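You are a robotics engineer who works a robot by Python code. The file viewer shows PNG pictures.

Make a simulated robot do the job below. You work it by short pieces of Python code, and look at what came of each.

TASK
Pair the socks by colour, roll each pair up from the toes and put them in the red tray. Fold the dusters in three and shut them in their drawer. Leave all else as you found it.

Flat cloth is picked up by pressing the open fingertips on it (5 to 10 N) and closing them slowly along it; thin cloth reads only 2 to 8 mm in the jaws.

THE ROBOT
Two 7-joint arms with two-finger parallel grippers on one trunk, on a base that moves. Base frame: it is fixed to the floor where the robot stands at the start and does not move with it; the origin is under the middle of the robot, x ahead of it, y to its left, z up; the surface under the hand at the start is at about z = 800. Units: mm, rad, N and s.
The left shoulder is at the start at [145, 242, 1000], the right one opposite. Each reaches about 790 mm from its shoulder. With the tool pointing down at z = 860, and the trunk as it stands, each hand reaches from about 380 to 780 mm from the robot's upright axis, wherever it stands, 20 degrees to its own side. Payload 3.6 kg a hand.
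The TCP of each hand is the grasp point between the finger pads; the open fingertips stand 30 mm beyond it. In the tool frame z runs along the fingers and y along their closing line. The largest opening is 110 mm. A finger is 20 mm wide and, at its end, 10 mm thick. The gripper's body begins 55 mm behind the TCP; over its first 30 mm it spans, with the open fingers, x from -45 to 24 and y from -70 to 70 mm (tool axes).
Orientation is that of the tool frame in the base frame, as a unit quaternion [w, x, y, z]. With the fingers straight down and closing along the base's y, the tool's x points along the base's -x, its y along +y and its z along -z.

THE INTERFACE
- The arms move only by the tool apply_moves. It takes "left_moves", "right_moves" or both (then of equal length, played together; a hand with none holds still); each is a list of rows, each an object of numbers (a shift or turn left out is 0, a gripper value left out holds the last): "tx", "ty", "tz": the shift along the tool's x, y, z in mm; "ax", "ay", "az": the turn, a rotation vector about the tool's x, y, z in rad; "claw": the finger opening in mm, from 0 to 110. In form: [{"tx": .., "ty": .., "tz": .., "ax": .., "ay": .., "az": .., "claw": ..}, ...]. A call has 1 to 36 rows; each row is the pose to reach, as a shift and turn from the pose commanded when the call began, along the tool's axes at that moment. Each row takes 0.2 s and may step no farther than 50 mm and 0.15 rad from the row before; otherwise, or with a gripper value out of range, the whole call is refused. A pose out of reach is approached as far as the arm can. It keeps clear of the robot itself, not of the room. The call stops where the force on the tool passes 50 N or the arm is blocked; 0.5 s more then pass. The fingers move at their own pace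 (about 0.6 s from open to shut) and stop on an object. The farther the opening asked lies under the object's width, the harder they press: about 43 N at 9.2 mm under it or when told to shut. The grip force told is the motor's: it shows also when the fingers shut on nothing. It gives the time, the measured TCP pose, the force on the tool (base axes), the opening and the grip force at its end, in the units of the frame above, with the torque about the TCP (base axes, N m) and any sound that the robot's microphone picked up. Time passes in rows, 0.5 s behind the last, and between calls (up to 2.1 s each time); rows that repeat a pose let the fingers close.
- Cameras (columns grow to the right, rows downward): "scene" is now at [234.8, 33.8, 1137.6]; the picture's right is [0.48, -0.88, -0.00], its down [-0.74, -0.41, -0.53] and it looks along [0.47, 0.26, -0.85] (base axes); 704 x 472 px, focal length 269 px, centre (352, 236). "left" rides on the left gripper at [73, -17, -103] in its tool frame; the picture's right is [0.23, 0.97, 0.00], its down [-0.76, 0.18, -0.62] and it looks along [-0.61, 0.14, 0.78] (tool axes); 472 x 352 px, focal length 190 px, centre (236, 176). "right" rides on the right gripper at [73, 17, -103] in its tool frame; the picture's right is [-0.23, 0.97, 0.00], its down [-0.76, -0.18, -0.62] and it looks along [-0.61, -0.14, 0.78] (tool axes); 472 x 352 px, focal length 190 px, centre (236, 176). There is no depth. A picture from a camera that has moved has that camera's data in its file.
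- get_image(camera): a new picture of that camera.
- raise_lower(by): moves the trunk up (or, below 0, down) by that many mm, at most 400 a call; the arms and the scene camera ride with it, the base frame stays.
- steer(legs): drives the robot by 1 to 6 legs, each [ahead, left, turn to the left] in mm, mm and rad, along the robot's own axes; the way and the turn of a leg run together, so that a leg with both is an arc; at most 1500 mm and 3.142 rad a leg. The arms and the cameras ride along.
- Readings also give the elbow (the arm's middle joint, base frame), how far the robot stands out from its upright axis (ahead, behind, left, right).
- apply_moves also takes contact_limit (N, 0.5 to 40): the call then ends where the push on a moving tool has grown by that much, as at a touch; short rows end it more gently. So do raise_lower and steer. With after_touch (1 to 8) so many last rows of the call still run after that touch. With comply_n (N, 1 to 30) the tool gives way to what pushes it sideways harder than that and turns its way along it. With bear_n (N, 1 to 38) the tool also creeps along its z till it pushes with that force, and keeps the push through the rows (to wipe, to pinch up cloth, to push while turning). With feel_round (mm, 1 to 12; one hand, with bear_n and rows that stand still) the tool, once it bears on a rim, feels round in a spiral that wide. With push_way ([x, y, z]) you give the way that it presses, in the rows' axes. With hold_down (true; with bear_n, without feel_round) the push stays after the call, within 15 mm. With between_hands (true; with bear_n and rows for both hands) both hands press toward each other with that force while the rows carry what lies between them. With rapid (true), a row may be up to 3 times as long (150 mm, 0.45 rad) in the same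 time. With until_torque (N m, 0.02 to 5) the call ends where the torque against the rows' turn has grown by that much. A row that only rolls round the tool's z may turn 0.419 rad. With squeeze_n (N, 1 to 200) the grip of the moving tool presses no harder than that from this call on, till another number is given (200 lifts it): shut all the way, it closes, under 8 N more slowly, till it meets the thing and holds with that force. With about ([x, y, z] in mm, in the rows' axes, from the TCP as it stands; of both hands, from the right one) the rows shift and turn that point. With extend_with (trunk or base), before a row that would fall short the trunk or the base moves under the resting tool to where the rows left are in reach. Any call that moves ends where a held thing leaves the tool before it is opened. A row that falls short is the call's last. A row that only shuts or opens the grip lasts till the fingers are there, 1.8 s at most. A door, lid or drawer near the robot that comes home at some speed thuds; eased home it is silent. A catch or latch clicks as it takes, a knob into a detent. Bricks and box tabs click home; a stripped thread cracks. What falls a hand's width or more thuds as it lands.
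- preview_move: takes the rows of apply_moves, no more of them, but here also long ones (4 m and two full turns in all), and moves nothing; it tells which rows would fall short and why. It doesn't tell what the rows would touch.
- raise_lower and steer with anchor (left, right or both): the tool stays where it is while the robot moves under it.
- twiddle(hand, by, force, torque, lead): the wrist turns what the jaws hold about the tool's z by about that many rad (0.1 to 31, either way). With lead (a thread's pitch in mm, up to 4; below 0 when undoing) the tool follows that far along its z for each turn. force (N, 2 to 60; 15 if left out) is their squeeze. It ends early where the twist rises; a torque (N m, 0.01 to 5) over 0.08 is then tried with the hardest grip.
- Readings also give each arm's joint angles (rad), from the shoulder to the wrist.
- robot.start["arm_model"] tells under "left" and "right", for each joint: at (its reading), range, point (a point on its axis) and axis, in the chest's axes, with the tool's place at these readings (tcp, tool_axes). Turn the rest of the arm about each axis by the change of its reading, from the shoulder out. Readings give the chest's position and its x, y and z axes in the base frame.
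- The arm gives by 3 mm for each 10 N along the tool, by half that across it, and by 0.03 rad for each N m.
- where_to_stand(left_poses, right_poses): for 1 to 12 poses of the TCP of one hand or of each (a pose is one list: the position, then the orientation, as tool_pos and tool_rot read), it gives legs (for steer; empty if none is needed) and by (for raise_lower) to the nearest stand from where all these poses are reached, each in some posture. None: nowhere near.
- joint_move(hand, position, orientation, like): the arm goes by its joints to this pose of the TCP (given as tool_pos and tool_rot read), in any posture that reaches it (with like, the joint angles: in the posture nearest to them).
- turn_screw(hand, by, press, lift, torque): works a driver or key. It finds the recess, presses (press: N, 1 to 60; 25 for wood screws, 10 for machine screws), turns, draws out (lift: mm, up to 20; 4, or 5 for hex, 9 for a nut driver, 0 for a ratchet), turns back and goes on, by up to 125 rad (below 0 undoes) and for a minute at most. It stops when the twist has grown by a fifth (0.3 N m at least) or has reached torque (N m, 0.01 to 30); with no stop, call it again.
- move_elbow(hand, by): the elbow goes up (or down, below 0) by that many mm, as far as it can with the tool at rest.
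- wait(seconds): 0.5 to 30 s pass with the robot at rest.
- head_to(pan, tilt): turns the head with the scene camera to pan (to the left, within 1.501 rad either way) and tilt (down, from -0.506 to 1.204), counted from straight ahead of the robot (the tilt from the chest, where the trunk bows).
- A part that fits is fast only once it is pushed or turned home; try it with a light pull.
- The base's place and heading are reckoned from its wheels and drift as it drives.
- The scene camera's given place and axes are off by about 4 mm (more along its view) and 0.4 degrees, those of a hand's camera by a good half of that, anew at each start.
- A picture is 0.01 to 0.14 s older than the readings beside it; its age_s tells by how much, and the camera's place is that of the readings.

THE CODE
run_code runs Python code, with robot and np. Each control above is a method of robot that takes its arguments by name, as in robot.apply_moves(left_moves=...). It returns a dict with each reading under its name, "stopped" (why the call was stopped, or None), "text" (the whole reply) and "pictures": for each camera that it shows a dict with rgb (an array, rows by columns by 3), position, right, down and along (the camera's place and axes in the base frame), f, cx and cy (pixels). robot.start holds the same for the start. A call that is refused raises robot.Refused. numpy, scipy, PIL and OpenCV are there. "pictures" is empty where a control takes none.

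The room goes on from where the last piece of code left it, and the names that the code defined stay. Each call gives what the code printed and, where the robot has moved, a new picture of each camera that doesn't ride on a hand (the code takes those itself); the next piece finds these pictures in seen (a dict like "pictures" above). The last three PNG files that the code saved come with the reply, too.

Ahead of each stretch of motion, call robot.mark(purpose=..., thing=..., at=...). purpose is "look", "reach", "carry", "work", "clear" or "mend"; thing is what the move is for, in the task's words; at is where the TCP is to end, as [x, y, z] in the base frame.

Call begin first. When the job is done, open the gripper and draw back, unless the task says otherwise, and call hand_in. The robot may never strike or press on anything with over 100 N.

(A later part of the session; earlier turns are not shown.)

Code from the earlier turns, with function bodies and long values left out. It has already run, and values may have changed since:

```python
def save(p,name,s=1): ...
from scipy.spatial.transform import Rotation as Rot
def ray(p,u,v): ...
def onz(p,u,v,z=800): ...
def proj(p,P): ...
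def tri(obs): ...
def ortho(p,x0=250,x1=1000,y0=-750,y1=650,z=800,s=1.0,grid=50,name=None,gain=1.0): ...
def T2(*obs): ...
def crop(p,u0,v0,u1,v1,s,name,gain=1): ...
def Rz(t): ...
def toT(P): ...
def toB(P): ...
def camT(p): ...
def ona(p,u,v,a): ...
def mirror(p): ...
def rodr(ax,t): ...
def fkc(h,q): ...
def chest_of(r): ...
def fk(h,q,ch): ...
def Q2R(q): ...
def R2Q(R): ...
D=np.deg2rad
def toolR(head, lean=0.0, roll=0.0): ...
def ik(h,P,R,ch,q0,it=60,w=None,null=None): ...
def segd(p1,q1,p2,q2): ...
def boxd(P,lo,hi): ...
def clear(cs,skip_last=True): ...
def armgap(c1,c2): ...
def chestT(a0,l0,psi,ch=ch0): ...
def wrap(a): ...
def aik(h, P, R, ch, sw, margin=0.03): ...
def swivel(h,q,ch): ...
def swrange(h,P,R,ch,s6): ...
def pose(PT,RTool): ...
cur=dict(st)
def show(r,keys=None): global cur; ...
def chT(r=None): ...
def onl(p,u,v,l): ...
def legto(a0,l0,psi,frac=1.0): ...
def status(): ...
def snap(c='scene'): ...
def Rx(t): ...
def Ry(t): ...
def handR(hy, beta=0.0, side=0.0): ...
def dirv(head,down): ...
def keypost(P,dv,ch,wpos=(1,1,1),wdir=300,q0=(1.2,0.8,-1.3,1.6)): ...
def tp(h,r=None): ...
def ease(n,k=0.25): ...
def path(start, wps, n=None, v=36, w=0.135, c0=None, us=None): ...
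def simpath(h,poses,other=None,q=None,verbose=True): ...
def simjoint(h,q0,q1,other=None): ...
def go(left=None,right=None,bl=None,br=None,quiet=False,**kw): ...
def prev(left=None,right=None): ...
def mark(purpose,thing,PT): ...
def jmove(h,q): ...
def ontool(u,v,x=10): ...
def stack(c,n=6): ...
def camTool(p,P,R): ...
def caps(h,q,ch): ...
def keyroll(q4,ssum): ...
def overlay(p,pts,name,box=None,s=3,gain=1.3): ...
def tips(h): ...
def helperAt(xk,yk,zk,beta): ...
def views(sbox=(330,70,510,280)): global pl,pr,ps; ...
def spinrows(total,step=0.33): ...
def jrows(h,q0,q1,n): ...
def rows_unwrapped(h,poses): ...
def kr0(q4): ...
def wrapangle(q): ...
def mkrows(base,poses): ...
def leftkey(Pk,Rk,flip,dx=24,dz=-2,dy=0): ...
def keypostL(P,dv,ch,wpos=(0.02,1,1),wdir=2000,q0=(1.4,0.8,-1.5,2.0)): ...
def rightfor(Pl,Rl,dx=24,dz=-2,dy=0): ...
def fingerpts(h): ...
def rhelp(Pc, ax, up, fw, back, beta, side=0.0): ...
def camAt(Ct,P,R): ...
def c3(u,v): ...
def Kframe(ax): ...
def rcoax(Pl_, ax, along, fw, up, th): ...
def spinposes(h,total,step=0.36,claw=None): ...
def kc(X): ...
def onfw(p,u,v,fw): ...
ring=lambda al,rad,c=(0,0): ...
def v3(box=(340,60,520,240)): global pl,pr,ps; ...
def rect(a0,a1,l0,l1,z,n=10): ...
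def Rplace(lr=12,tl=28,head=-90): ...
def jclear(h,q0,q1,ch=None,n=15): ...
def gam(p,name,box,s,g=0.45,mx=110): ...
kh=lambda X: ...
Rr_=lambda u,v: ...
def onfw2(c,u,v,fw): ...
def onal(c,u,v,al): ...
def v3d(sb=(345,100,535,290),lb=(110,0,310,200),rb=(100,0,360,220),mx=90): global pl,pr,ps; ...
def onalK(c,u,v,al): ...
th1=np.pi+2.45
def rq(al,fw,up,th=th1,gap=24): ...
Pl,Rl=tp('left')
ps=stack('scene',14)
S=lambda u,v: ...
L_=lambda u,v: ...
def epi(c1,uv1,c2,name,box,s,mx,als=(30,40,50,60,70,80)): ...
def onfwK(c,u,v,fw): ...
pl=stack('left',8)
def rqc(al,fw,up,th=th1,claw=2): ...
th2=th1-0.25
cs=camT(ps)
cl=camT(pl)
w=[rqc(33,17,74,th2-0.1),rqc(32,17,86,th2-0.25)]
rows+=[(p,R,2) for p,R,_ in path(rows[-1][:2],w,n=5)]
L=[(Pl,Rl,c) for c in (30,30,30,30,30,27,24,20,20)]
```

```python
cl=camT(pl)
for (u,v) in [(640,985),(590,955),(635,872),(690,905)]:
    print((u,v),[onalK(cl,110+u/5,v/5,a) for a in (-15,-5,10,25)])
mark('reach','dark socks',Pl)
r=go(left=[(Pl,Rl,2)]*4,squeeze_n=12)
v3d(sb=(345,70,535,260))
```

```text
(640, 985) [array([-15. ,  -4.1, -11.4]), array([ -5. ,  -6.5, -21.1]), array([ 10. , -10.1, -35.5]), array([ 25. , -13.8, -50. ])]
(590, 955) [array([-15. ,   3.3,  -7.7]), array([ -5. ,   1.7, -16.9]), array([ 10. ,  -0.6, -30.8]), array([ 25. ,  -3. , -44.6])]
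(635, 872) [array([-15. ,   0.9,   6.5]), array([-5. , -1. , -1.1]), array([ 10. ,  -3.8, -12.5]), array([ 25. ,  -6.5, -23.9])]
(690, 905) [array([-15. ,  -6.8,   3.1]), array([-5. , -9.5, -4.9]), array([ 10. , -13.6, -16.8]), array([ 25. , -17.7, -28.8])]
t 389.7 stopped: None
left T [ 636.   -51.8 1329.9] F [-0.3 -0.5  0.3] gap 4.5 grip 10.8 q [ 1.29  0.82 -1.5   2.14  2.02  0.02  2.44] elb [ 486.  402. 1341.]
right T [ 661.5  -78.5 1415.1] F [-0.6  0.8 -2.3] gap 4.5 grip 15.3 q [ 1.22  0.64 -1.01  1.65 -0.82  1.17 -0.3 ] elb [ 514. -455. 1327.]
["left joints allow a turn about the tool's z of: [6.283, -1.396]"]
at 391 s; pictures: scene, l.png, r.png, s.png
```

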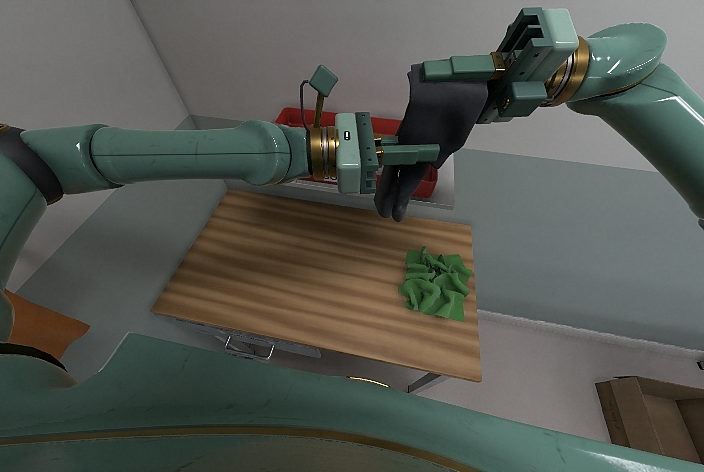

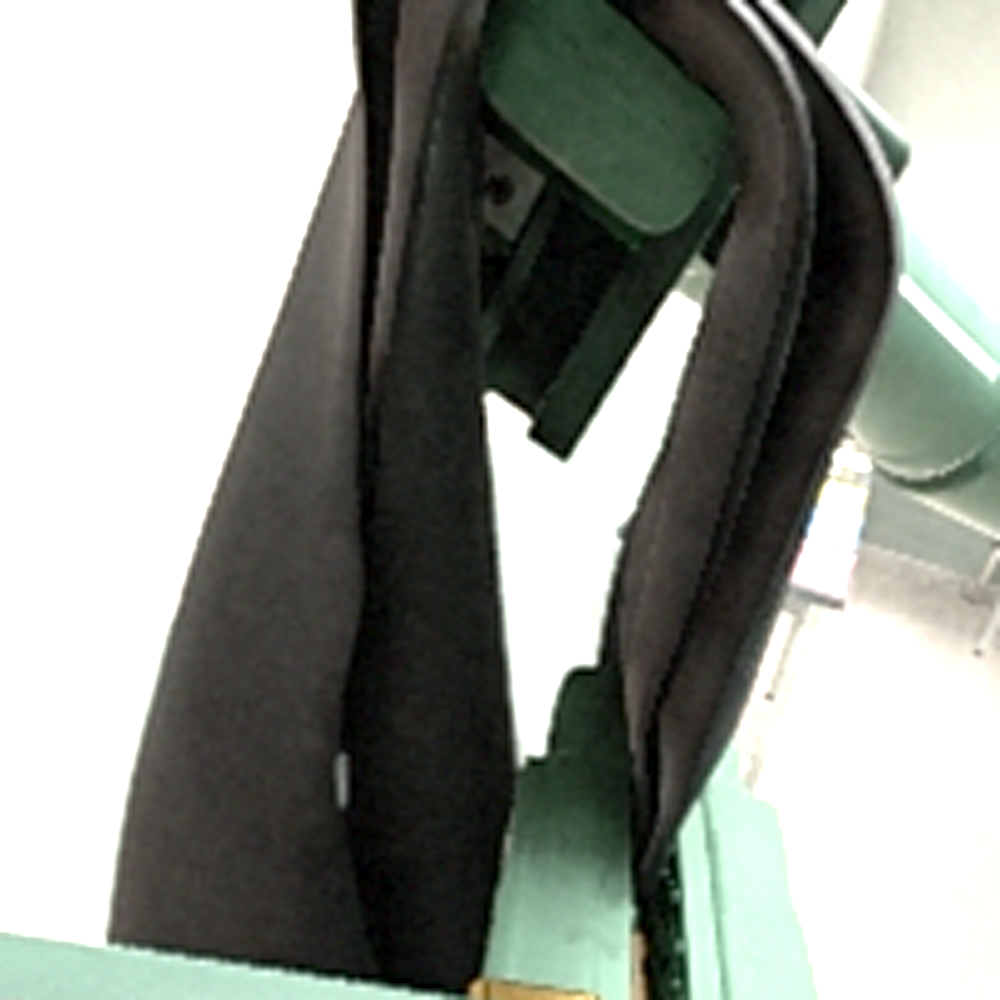

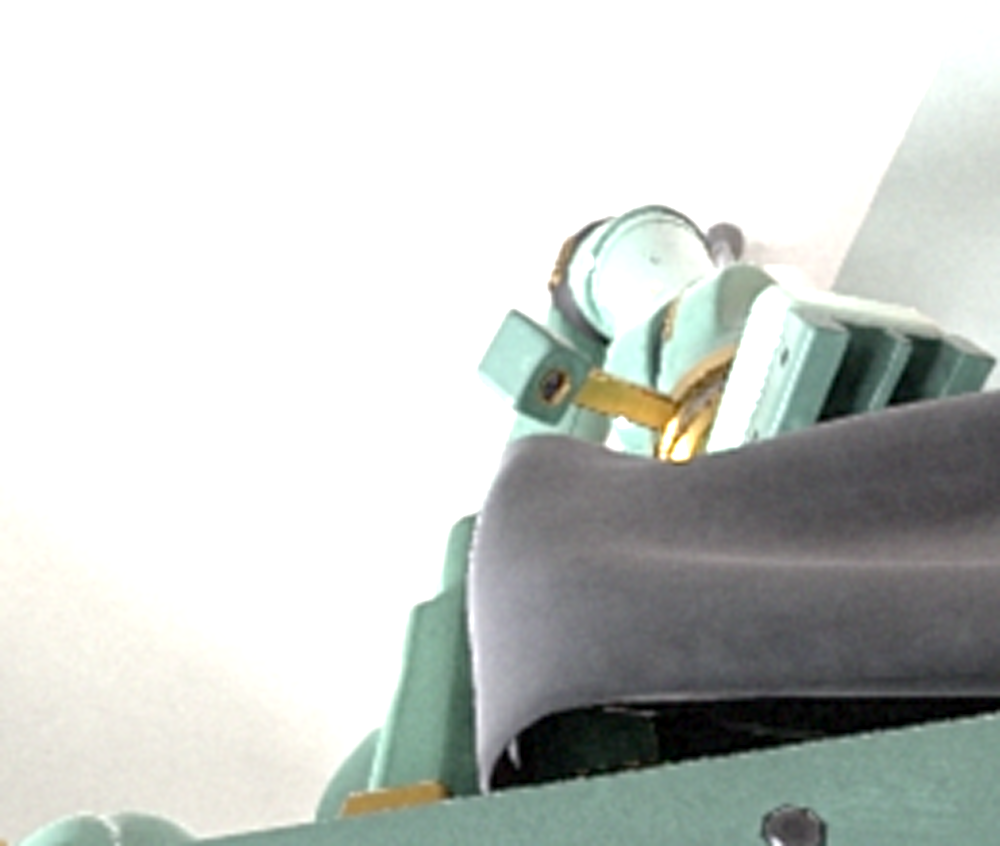

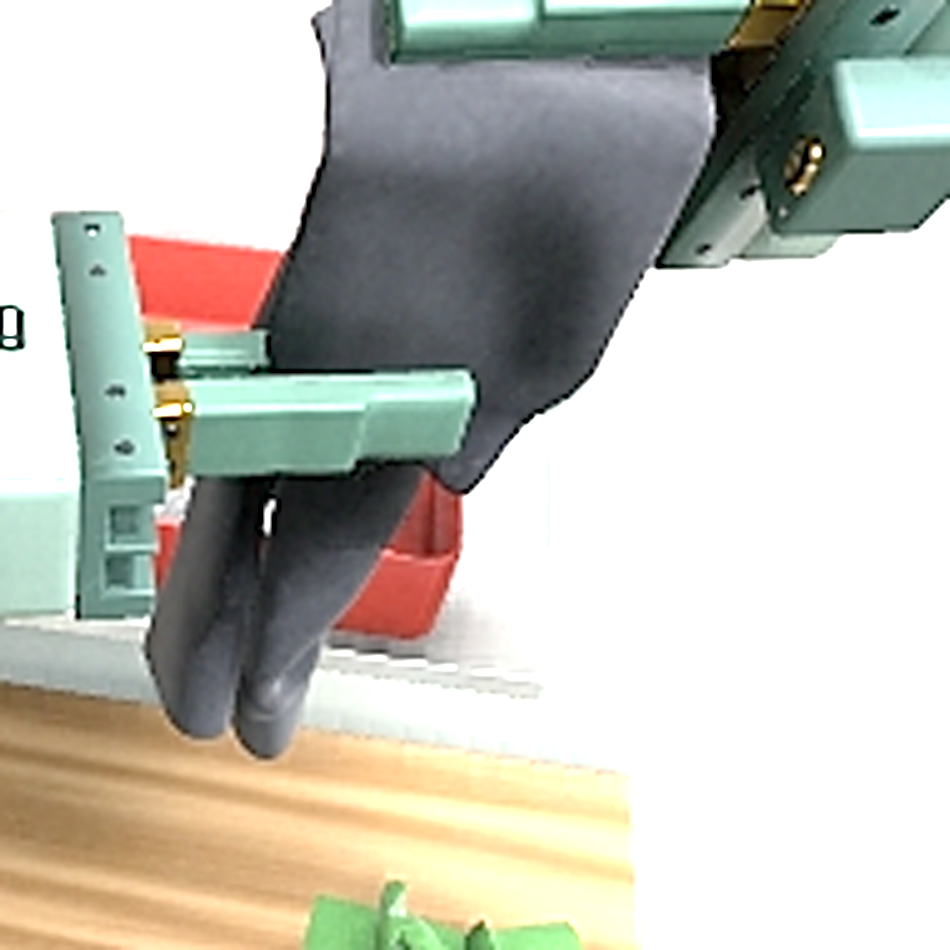

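```python
import linecache
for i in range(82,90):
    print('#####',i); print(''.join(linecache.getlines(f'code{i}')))
Pl,Rl=tp('left'); ax=Rl[:,2]; K=Kframe(ax)
w1=rcoax(Pl,ax,32,42,58,np.pi+1.05)
w2=rcoax(Pl,ax,78,50,40,np.pi+0.8)
w3=rcoax(Pl,ax,150,45,35,np.pi+0.5)
w4=rhelp(Pl+ax*160,ax,10,0,0,D(15))
w0=rcoax(Pl,ax,31,32,70,np.pi+1.4)
gr=path(tp('right'),[(*w0,2),(*w1,14),(*w2,26),(*w3,34),(*w4,90)],c0=2)
print(len(gr))
for P,R,c in gr: print(kc(P),np.round(K.T@R[:,2],2),round(c))
simpath('right',gr); prev(None,gr)
```

```text
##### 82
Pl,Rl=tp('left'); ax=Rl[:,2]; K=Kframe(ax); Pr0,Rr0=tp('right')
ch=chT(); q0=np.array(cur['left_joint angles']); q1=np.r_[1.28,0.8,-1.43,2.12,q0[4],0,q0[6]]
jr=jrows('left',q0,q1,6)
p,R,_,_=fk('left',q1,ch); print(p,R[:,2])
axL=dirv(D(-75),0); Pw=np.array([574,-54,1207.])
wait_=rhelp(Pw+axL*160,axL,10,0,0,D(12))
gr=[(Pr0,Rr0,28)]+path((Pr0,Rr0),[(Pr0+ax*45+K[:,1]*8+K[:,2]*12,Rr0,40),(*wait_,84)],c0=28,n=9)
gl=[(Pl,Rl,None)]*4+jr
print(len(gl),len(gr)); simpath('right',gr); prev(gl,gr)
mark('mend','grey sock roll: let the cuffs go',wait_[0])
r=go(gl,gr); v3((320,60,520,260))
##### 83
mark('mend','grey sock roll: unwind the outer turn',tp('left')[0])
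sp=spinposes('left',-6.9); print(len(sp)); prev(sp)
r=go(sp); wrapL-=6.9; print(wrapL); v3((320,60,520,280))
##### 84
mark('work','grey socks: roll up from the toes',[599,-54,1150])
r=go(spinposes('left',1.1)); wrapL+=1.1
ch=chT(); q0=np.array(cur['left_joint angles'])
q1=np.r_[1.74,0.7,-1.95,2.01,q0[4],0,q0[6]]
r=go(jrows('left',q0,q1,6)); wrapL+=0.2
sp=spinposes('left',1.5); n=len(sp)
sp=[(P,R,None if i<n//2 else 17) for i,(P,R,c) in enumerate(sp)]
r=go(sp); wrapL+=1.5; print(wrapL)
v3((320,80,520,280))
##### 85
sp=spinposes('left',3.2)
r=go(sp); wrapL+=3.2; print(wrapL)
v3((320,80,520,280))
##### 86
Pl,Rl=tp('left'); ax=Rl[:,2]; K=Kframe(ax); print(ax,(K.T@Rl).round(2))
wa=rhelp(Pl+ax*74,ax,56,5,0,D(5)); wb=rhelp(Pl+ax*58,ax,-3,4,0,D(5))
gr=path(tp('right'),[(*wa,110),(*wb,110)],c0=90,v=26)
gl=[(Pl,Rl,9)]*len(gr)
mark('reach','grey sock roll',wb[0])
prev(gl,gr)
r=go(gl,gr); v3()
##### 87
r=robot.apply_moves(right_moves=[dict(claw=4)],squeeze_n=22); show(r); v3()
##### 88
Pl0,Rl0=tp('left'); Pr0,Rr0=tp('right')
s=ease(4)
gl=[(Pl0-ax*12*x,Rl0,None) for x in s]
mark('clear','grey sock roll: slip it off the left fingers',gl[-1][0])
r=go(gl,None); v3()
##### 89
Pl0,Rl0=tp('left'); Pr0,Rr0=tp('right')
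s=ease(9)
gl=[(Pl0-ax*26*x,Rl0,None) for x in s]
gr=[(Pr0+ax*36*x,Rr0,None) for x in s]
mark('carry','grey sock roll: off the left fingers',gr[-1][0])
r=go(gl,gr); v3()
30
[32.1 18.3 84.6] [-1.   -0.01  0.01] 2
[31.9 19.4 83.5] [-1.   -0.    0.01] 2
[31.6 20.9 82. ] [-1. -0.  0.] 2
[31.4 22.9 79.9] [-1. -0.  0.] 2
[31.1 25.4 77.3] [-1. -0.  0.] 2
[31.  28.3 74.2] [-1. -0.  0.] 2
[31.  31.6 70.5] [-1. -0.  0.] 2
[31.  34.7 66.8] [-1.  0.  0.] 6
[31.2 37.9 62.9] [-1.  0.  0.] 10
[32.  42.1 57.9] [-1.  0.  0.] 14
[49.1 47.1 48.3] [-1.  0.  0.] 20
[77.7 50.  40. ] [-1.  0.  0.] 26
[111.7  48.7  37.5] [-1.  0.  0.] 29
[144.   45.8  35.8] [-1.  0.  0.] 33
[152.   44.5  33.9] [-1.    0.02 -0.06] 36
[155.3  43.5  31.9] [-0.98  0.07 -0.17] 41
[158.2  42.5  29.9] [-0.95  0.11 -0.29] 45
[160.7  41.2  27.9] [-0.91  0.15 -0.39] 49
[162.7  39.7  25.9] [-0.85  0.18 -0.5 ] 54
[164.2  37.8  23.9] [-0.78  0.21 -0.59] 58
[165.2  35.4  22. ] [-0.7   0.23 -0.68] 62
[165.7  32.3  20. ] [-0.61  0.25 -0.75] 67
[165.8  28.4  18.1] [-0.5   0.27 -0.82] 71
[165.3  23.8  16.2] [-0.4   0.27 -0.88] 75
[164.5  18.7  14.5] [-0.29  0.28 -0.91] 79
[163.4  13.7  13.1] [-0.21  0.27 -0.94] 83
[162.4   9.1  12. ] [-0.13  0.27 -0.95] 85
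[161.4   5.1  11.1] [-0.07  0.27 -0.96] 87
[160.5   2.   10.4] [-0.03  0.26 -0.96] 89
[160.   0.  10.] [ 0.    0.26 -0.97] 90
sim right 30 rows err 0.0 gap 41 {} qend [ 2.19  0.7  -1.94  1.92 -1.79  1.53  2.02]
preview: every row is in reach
at 391 s; pictures: scene
```

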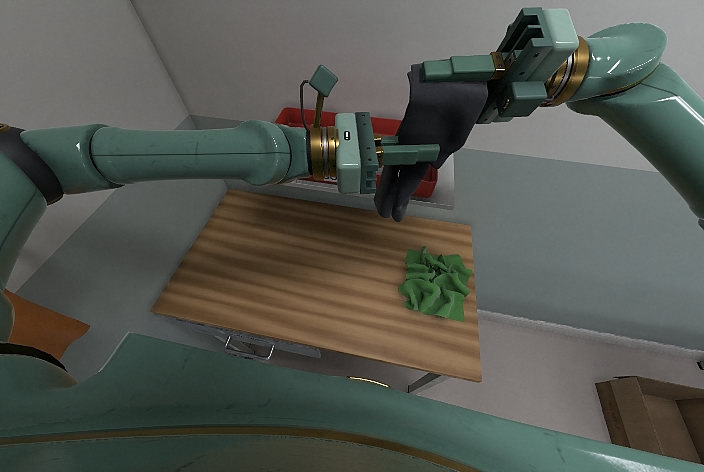

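```python
mark('clear','dark socks',w4[0])
r=go(None,gr)
v3d(sb=(320,80,520,300),lb=(60,0,420,260),rb=(60,0,420,260))
```

```text
t 397.4 stopped: None
left T [ 636.3  -51.4 1330.3] F [-0.2 -0.4  0.1] gap 4.5 grip 10.8 q [ 1.29  0.82 -1.49  2.14  2.02  0.01  2.44] elb [ 486.  404. 1341.]
right T [ 677.2 -207.2 1340.3] F [ 0.4  0.8 -0.5] gap 89.9 grip 0.1 q [ 2.2   0.7  -1.95  1.93 -1.78  1.52  2.03] elb [ 479. -467. 1546.]
["right joints allow a turn about the tool's z of: [1.047, -5.061]"]
at 399 s; pictures: scene, l.png, r.png, s.png
```

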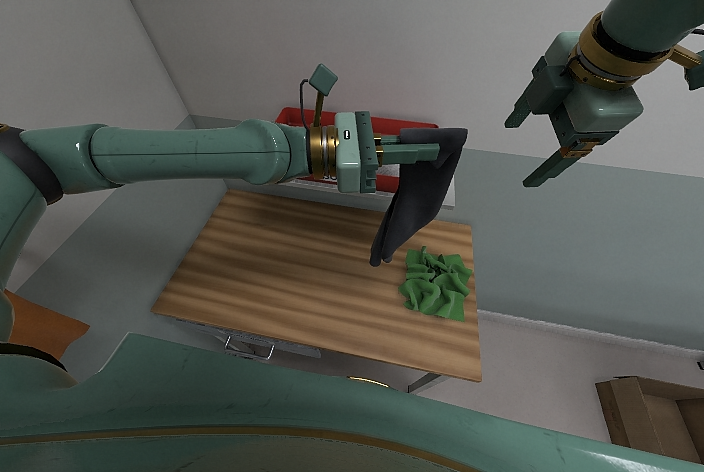

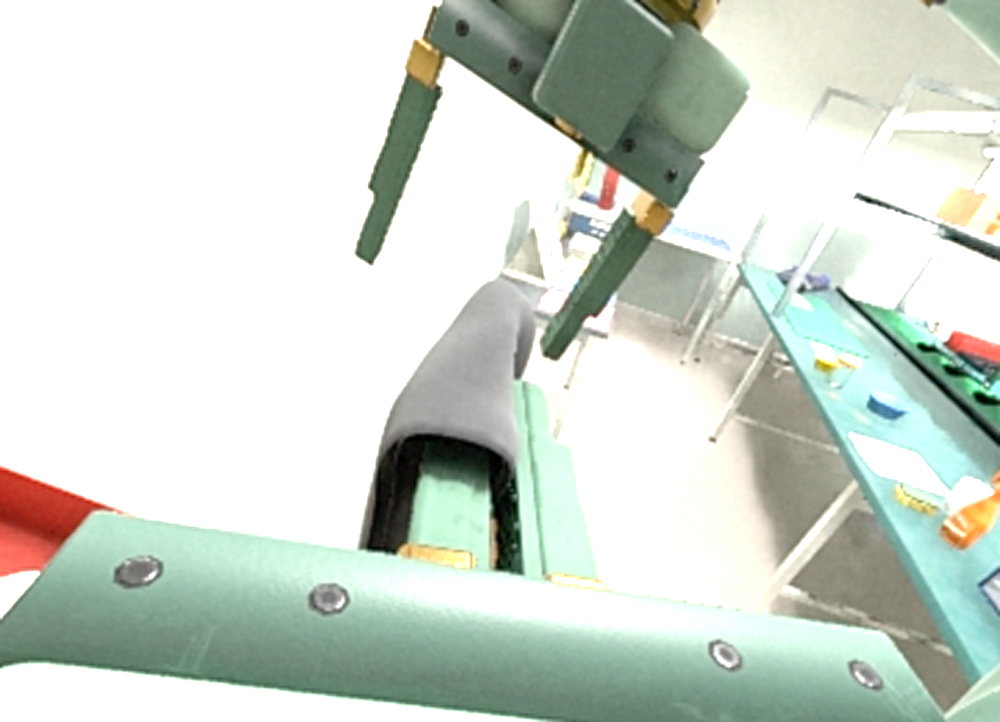

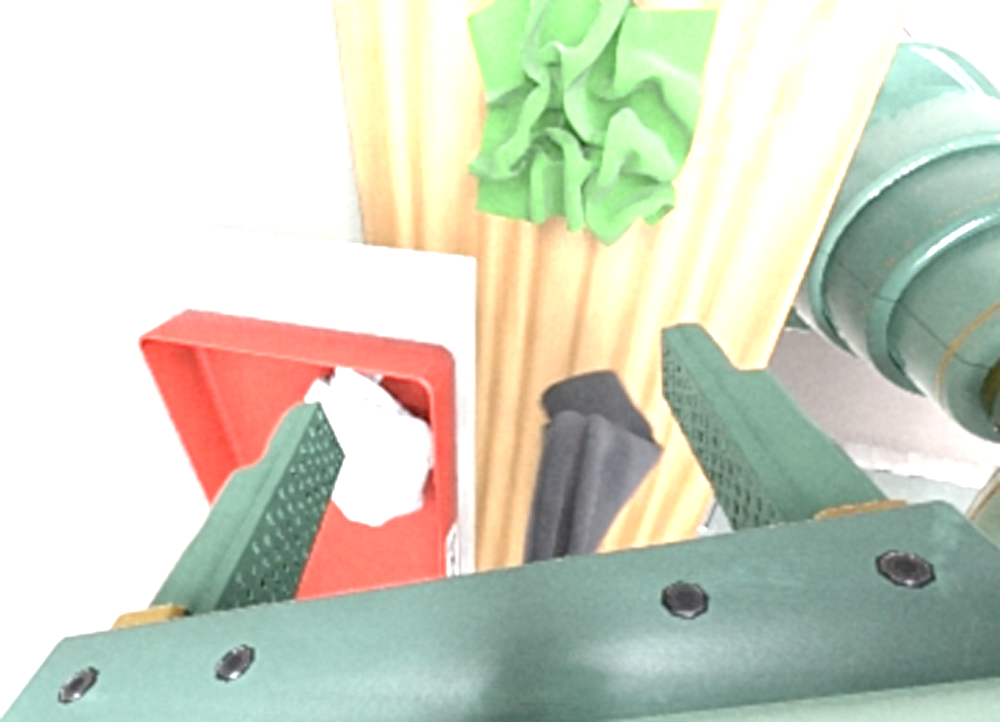

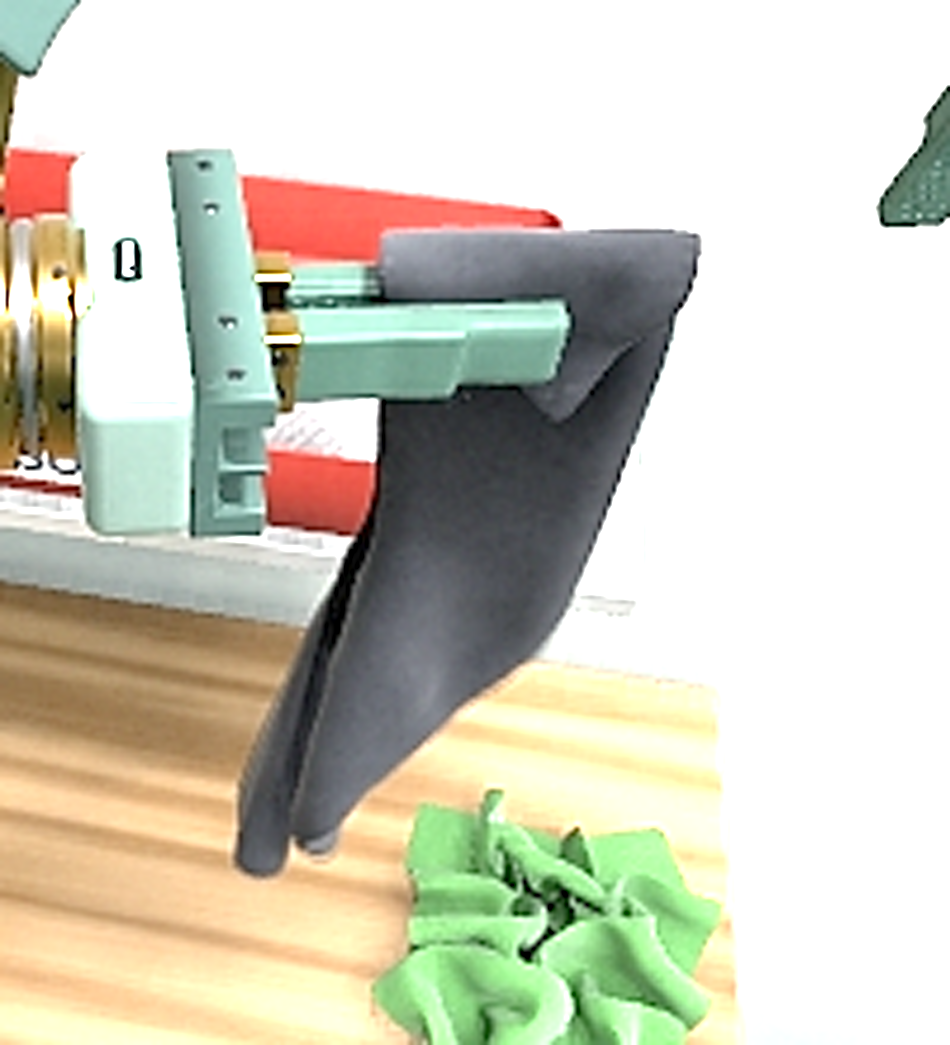

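```python
Pl,Rl=tp('left'); ax=Rl[:,2]; K=Kframe(ax)
cs=camT(ps); s_=950/200
for nm,(u,v) in dict(cuff1=(260,875),cuff2=(320,850),cuffin=(238,800),knee=(378,490),heel=(560,620),inner=(383,260),outer=(700,240)).items():
    print(nm,[onfwK(cs,320+u/s_,80+v/s_,f) for f in (10,25,40)])
mark('work','dark socks: roll up from the toes',Pl)
sp=spinposes('left',4.5)
if 'every row' in prev(sp):
    r=go(sp); wrapL=np.pi+4.5
v3d(sb=(320,80,520,300),lb=(60,0,420,260),rb=(60,0,420,260))
```

```text
cuff1 [array([ -28.6,   10. , -316.9]), array([ -25.1,   25. , -343.6]), array([ -21.6,   40. , -370.3])]
cuff2 [array([  -1.7,   10. , -296.1]), array([   3.2,   25. , -321.8]), array([   8. ,   40. , -347.4])]
cuffin [array([ -43.1,   10. , -249. ]), array([ -40.3,   25. , -272.4]), array([ -37.5,   40. , -295.7])]
knee [array([ -7.5,  10. , -67.3]), array([ -2.9,  25. , -81.6]), array([  1.7,  40. , -96. ])]
heel [array([  70.9,   10. , -136.8]), array([  79.3,   25. , -154.6]), array([  87.8,   40. , -172.4])]
inner [array([-18.4,  10. ,  17.4]), array([-14.4,  25. ,   7.3]), array([-10.4,  40. ,  -2.9])]
outer [array([68.1, 10. , 20.1]), array([76.4, 25. , 10.1]), array([84.7, 40. ,  0. ])]
preview: every row is in reach
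t 403.3 stopped: None
left T [ 634.8  -51.4 1327.4] F [-0.4 -0.3 -0.1] gap 4.5 grip 10.3 q [ 0.97  0.75 -1.12  2.14  1.63 -0.29 -1.65] elb [ 467.  390. 1275.]
right T [ 677.4 -207.1 1340.1] F [ 0.7  1.  -0.4] gap 89.9 grip 0.0 q [ 2.2   0.7  -1.95  1.93 -1.78  1.52  2.02] elb [ 479. -467. 1546.]
["left joints allow a turn about the tool's z of: [1.396, -5.76]"]
at 405 s; pictures: scene, l.png, r.png, s.png
```

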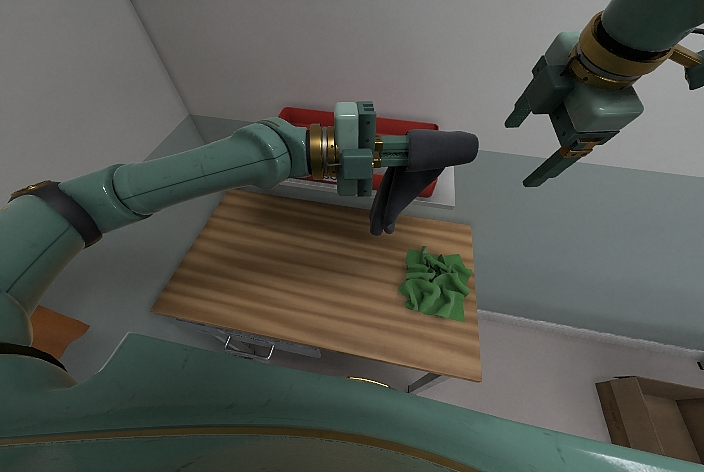

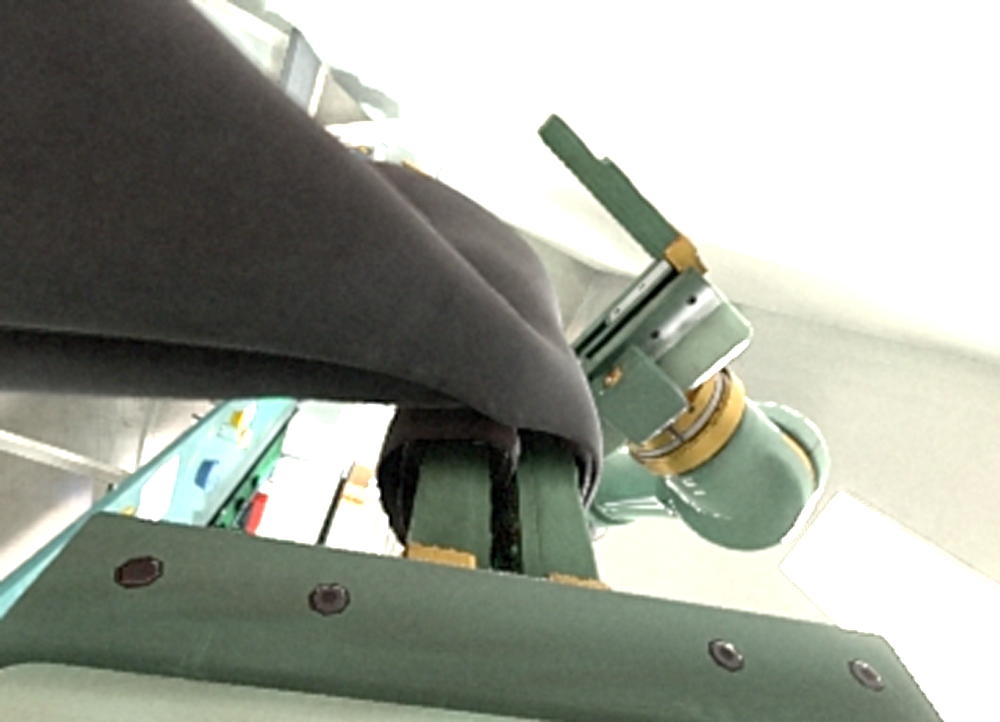

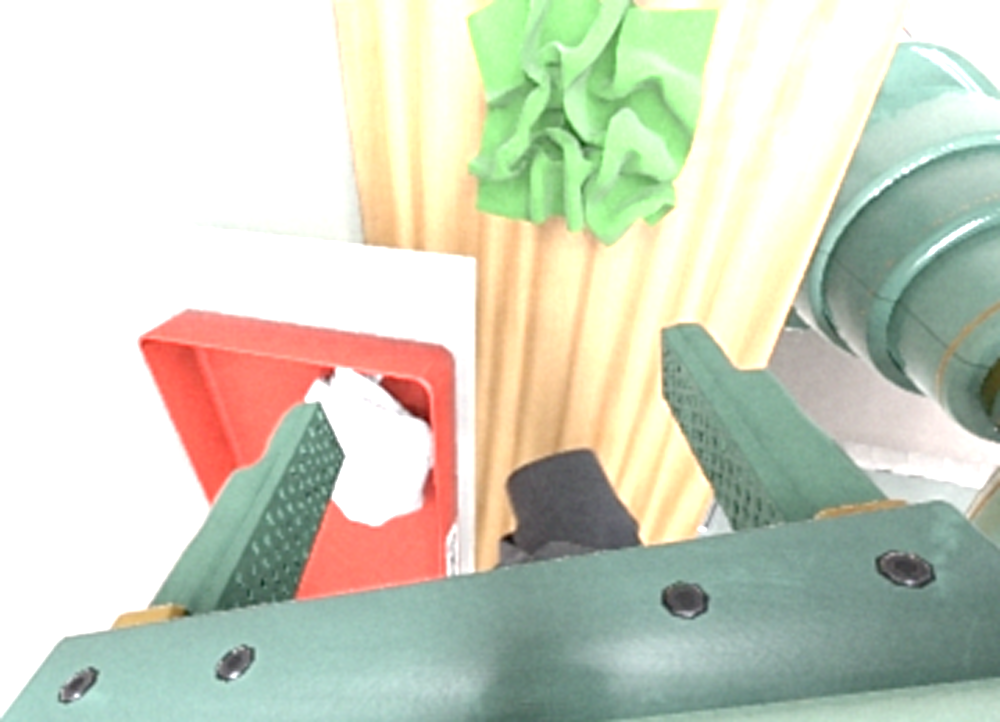

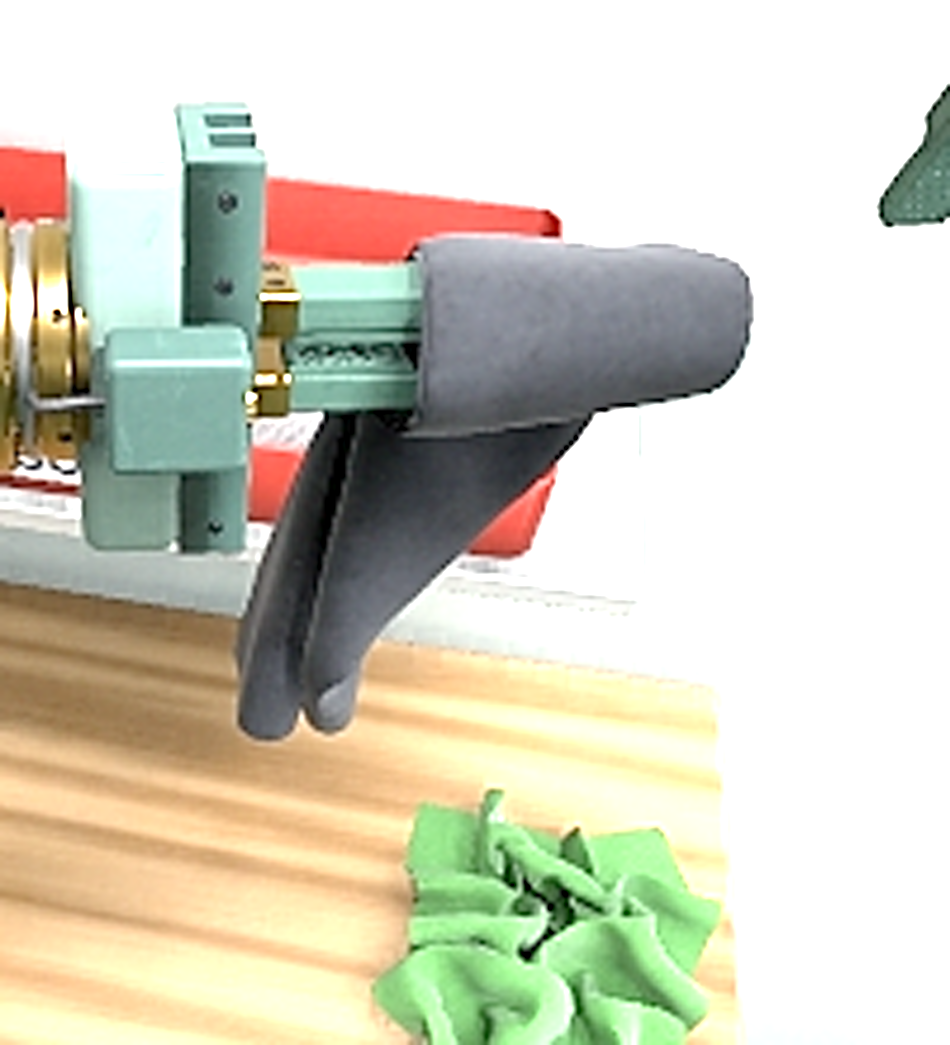

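```python
ch=chT(); q0=np.array(cur['left_joint angles'])
q1=np.r_[1.74,0.7,-1.95,2.01,1.0,0,q0[6]]
p0,R0,_,_=fk('left',q0,ch)
for s in np.linspace(0,1,6):
    p,R,_,_=fk('left',q0+(q1-q0)*s,ch); print(p.round(),R[:,2].round(2),Rot.from_matrix(R0.T@R).as_rotvec().round(2),fk('left',q0+(q1-q0)*s,ch)[2][3].round())
simjoint('left',q0,q1)
mark('work','dark socks: roll up from the toes',p)
try:
    r=jmove('left',q1); wrapL+=0.8
except robot.Refused as e: print('refused',e)
v3d(sb=(320,100,520,320),lb=(60,0,420,260),rb=(60,0,420,260))
```

```text
[ 634.  -52. 1328.] [ 0.25 -0.97 -0.01] [0. 0. 0.] [ 467.  391. 1275.]
[ 636.  -66. 1322.] [ 0.24 -0.97 -0.06] [ 0.05 -0.    0.15] [ 486.  387. 1303.]
[ 641.  -73. 1314.] [ 0.23 -0.97 -0.12] [ 0.11 -0.01  0.31] [ 501.  383. 1334.]
[ 647.  -74. 1306.] [ 0.24 -0.96 -0.17] [ 0.17 -0.01  0.48] [ 511.  380. 1366.]
[ 657.  -68. 1298.] [ 0.25 -0.94 -0.24] [ 0.23 -0.02  0.65] [ 516.  378. 1400.]
[ 670.  -53. 1291.] [ 0.27 -0.92 -0.3 ] [ 0.31 -0.03  0.82] [ 515.  377. 1435.]
0.0 [ 634.  -52. 1328.] [ 0.25 -0.97 -0.01] gap 105 {'towel': 87, 'rail': 73}
0.12 [ 635.  -61. 1325.] [ 0.24 -0.97 -0.04] gap 102 {'towel': 99, 'rail': 82}
0.25 [ 637.  -68. 1320.] [ 0.24 -0.97 -0.07] gap 97 {'towel': 113, 'rail': 92}
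0.38 [ 640.  -73. 1315.] [ 0.23 -0.97 -0.11] gap 92 {'rail': 105}
0.5 [ 644.  -75. 1310.] [ 0.23 -0.96 -0.15] gap 90 {}
0.62 [ 648.  -74. 1305.] [ 0.24 -0.95 -0.18] gap 90 {}
0.75 [ 655.  -70. 1300.] [ 0.24 -0.94 -0.22] gap 94 {'tray': 113}
0.88 [ 662.  -63. 1295.] [ 0.25 -0.93 -0.26] gap 101 {'tray': 106}
1.0 [ 670.  -53. 1291.] [ 0.27 -0.92 -0.3 ] gap 111 {'tray': 101}
t 407.1 stopped: None
left T [ 670.9  -53.6 1291.5] F [-0.6 -0.1 -0.3] gap 4.5 grip 10.5 q [ 1.74  0.7  -1.96  2.01  1.15  0.01 -1.8 ] elb [ 516.  376. 1436.]
right T [ 677.6 -207.3 1340. ] F [ 0.6  0.5 -0.4] gap 89.9 grip 0.1 q [ 2.2   0.7  -1.95  1.93 -1.78  1.52  2.02] elb [ 479. -467. 1546.]
at 408 s; pictures: scene, l.png, r.png, s.png
```

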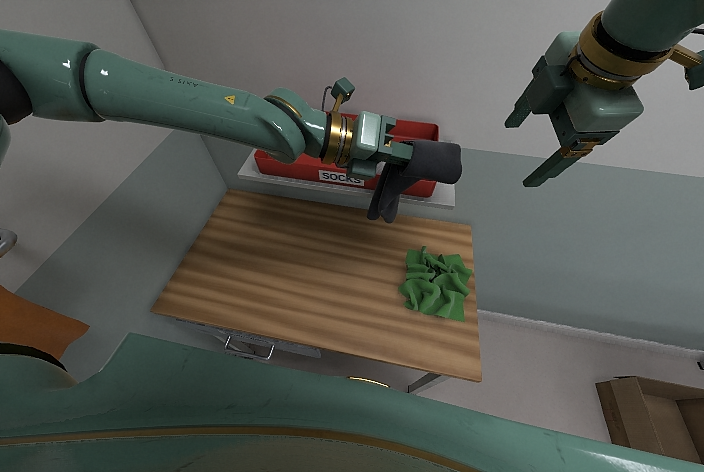

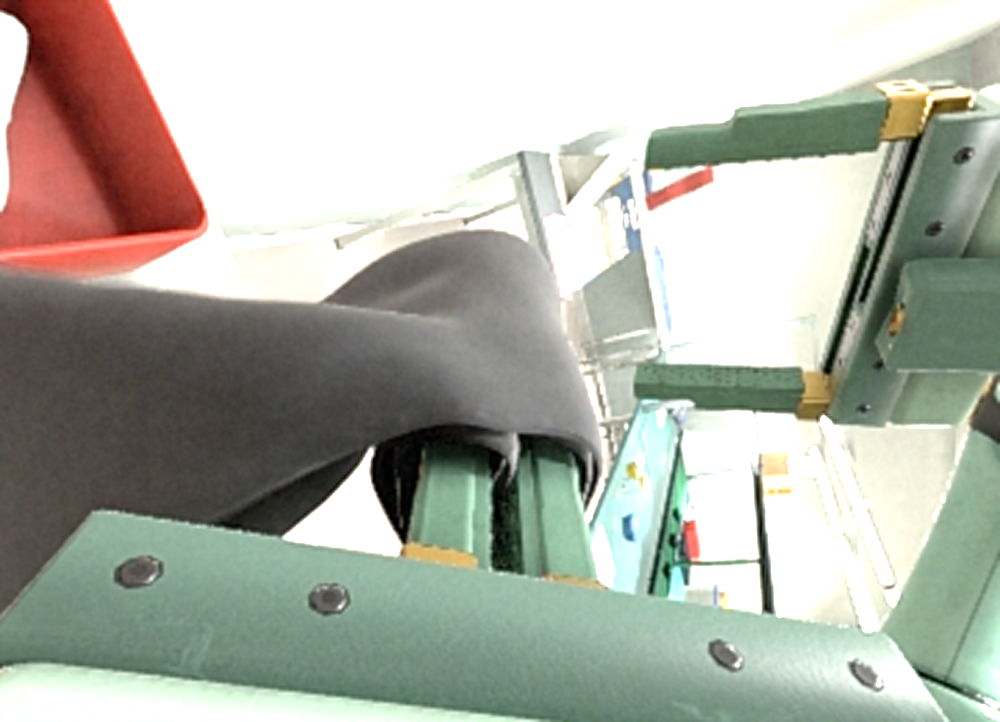

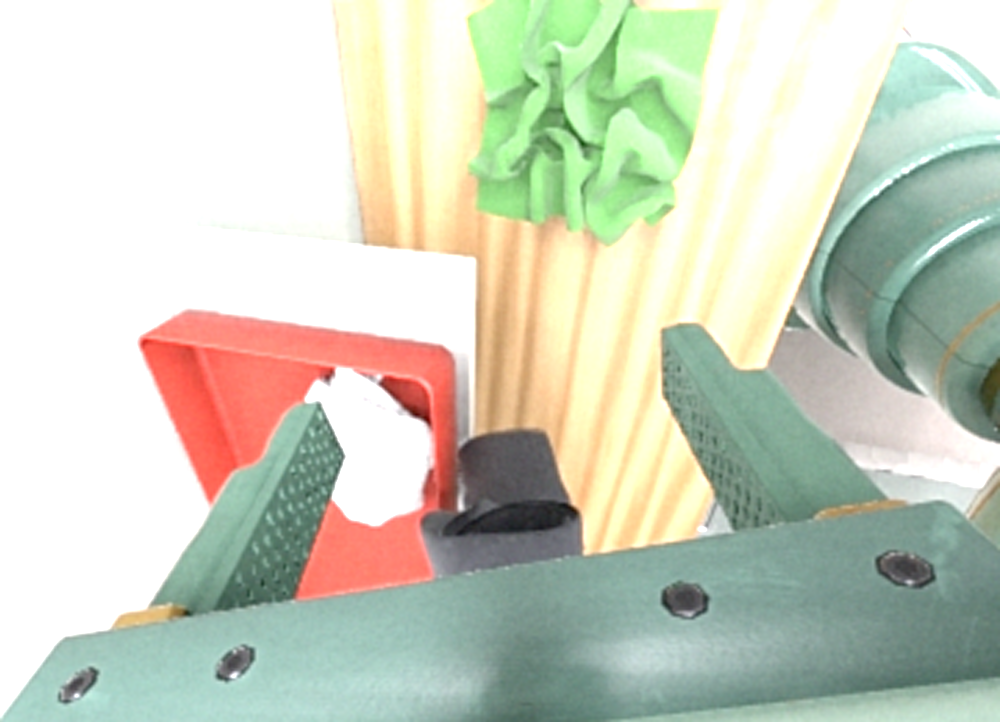

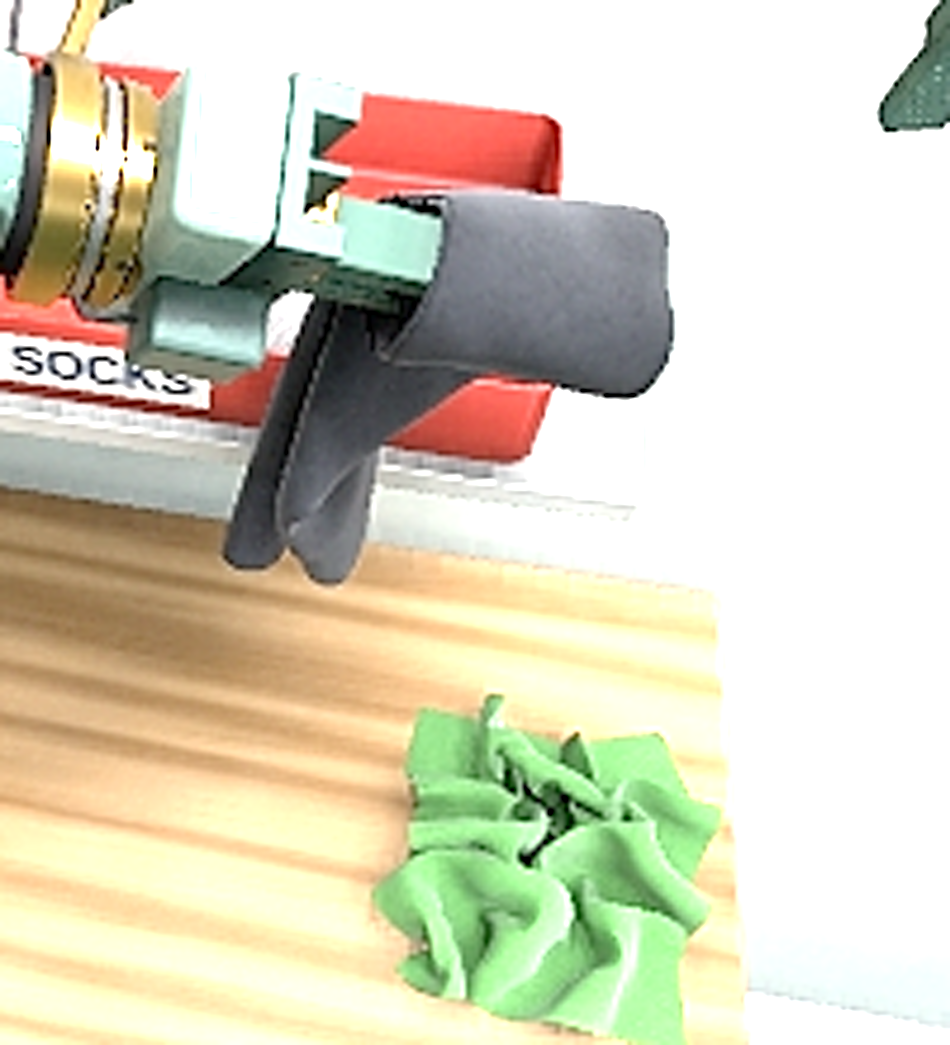

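```python
Pl,Rl=tp('left'); ax=Rl[:,2]; K=Kframe(ax)
sp=[(Pl,Rl@Rz(a),c) for a,c in ((0.25,None),(0.5,17),(0.7,17),(0.85,17),(0.9,17))]
r=go(sp); wrapL+=0.9
v3d(sb=(340,100,500,260),lb=(60,0,420,260),rb=(60,0,420,260))
```

```text
t 409.5 stopped: None
left T [ 670.5  -53.4 1291. ] F [-0.4 -0.1  0.1] gap 17.3 grip 0.0 q [ 1.75  0.7  -1.96  2.01  0.65  0.   -2.19] elb [ 516.  376. 1437.]
right T [ 677.4 -207.1 1340.2] F [ 0.5  0.6 -0.6] gap 89.9 grip 0.0 q [ 2.2   0.7  -1.95  1.93 -1.78  1.52  2.02] elb [ 479. -467. 1546.]
["left joints allow a turn about the tool's z of: [4.189, -6.283]"]
at 410 s; pictures: scene, l.png, r.png, s.png
```

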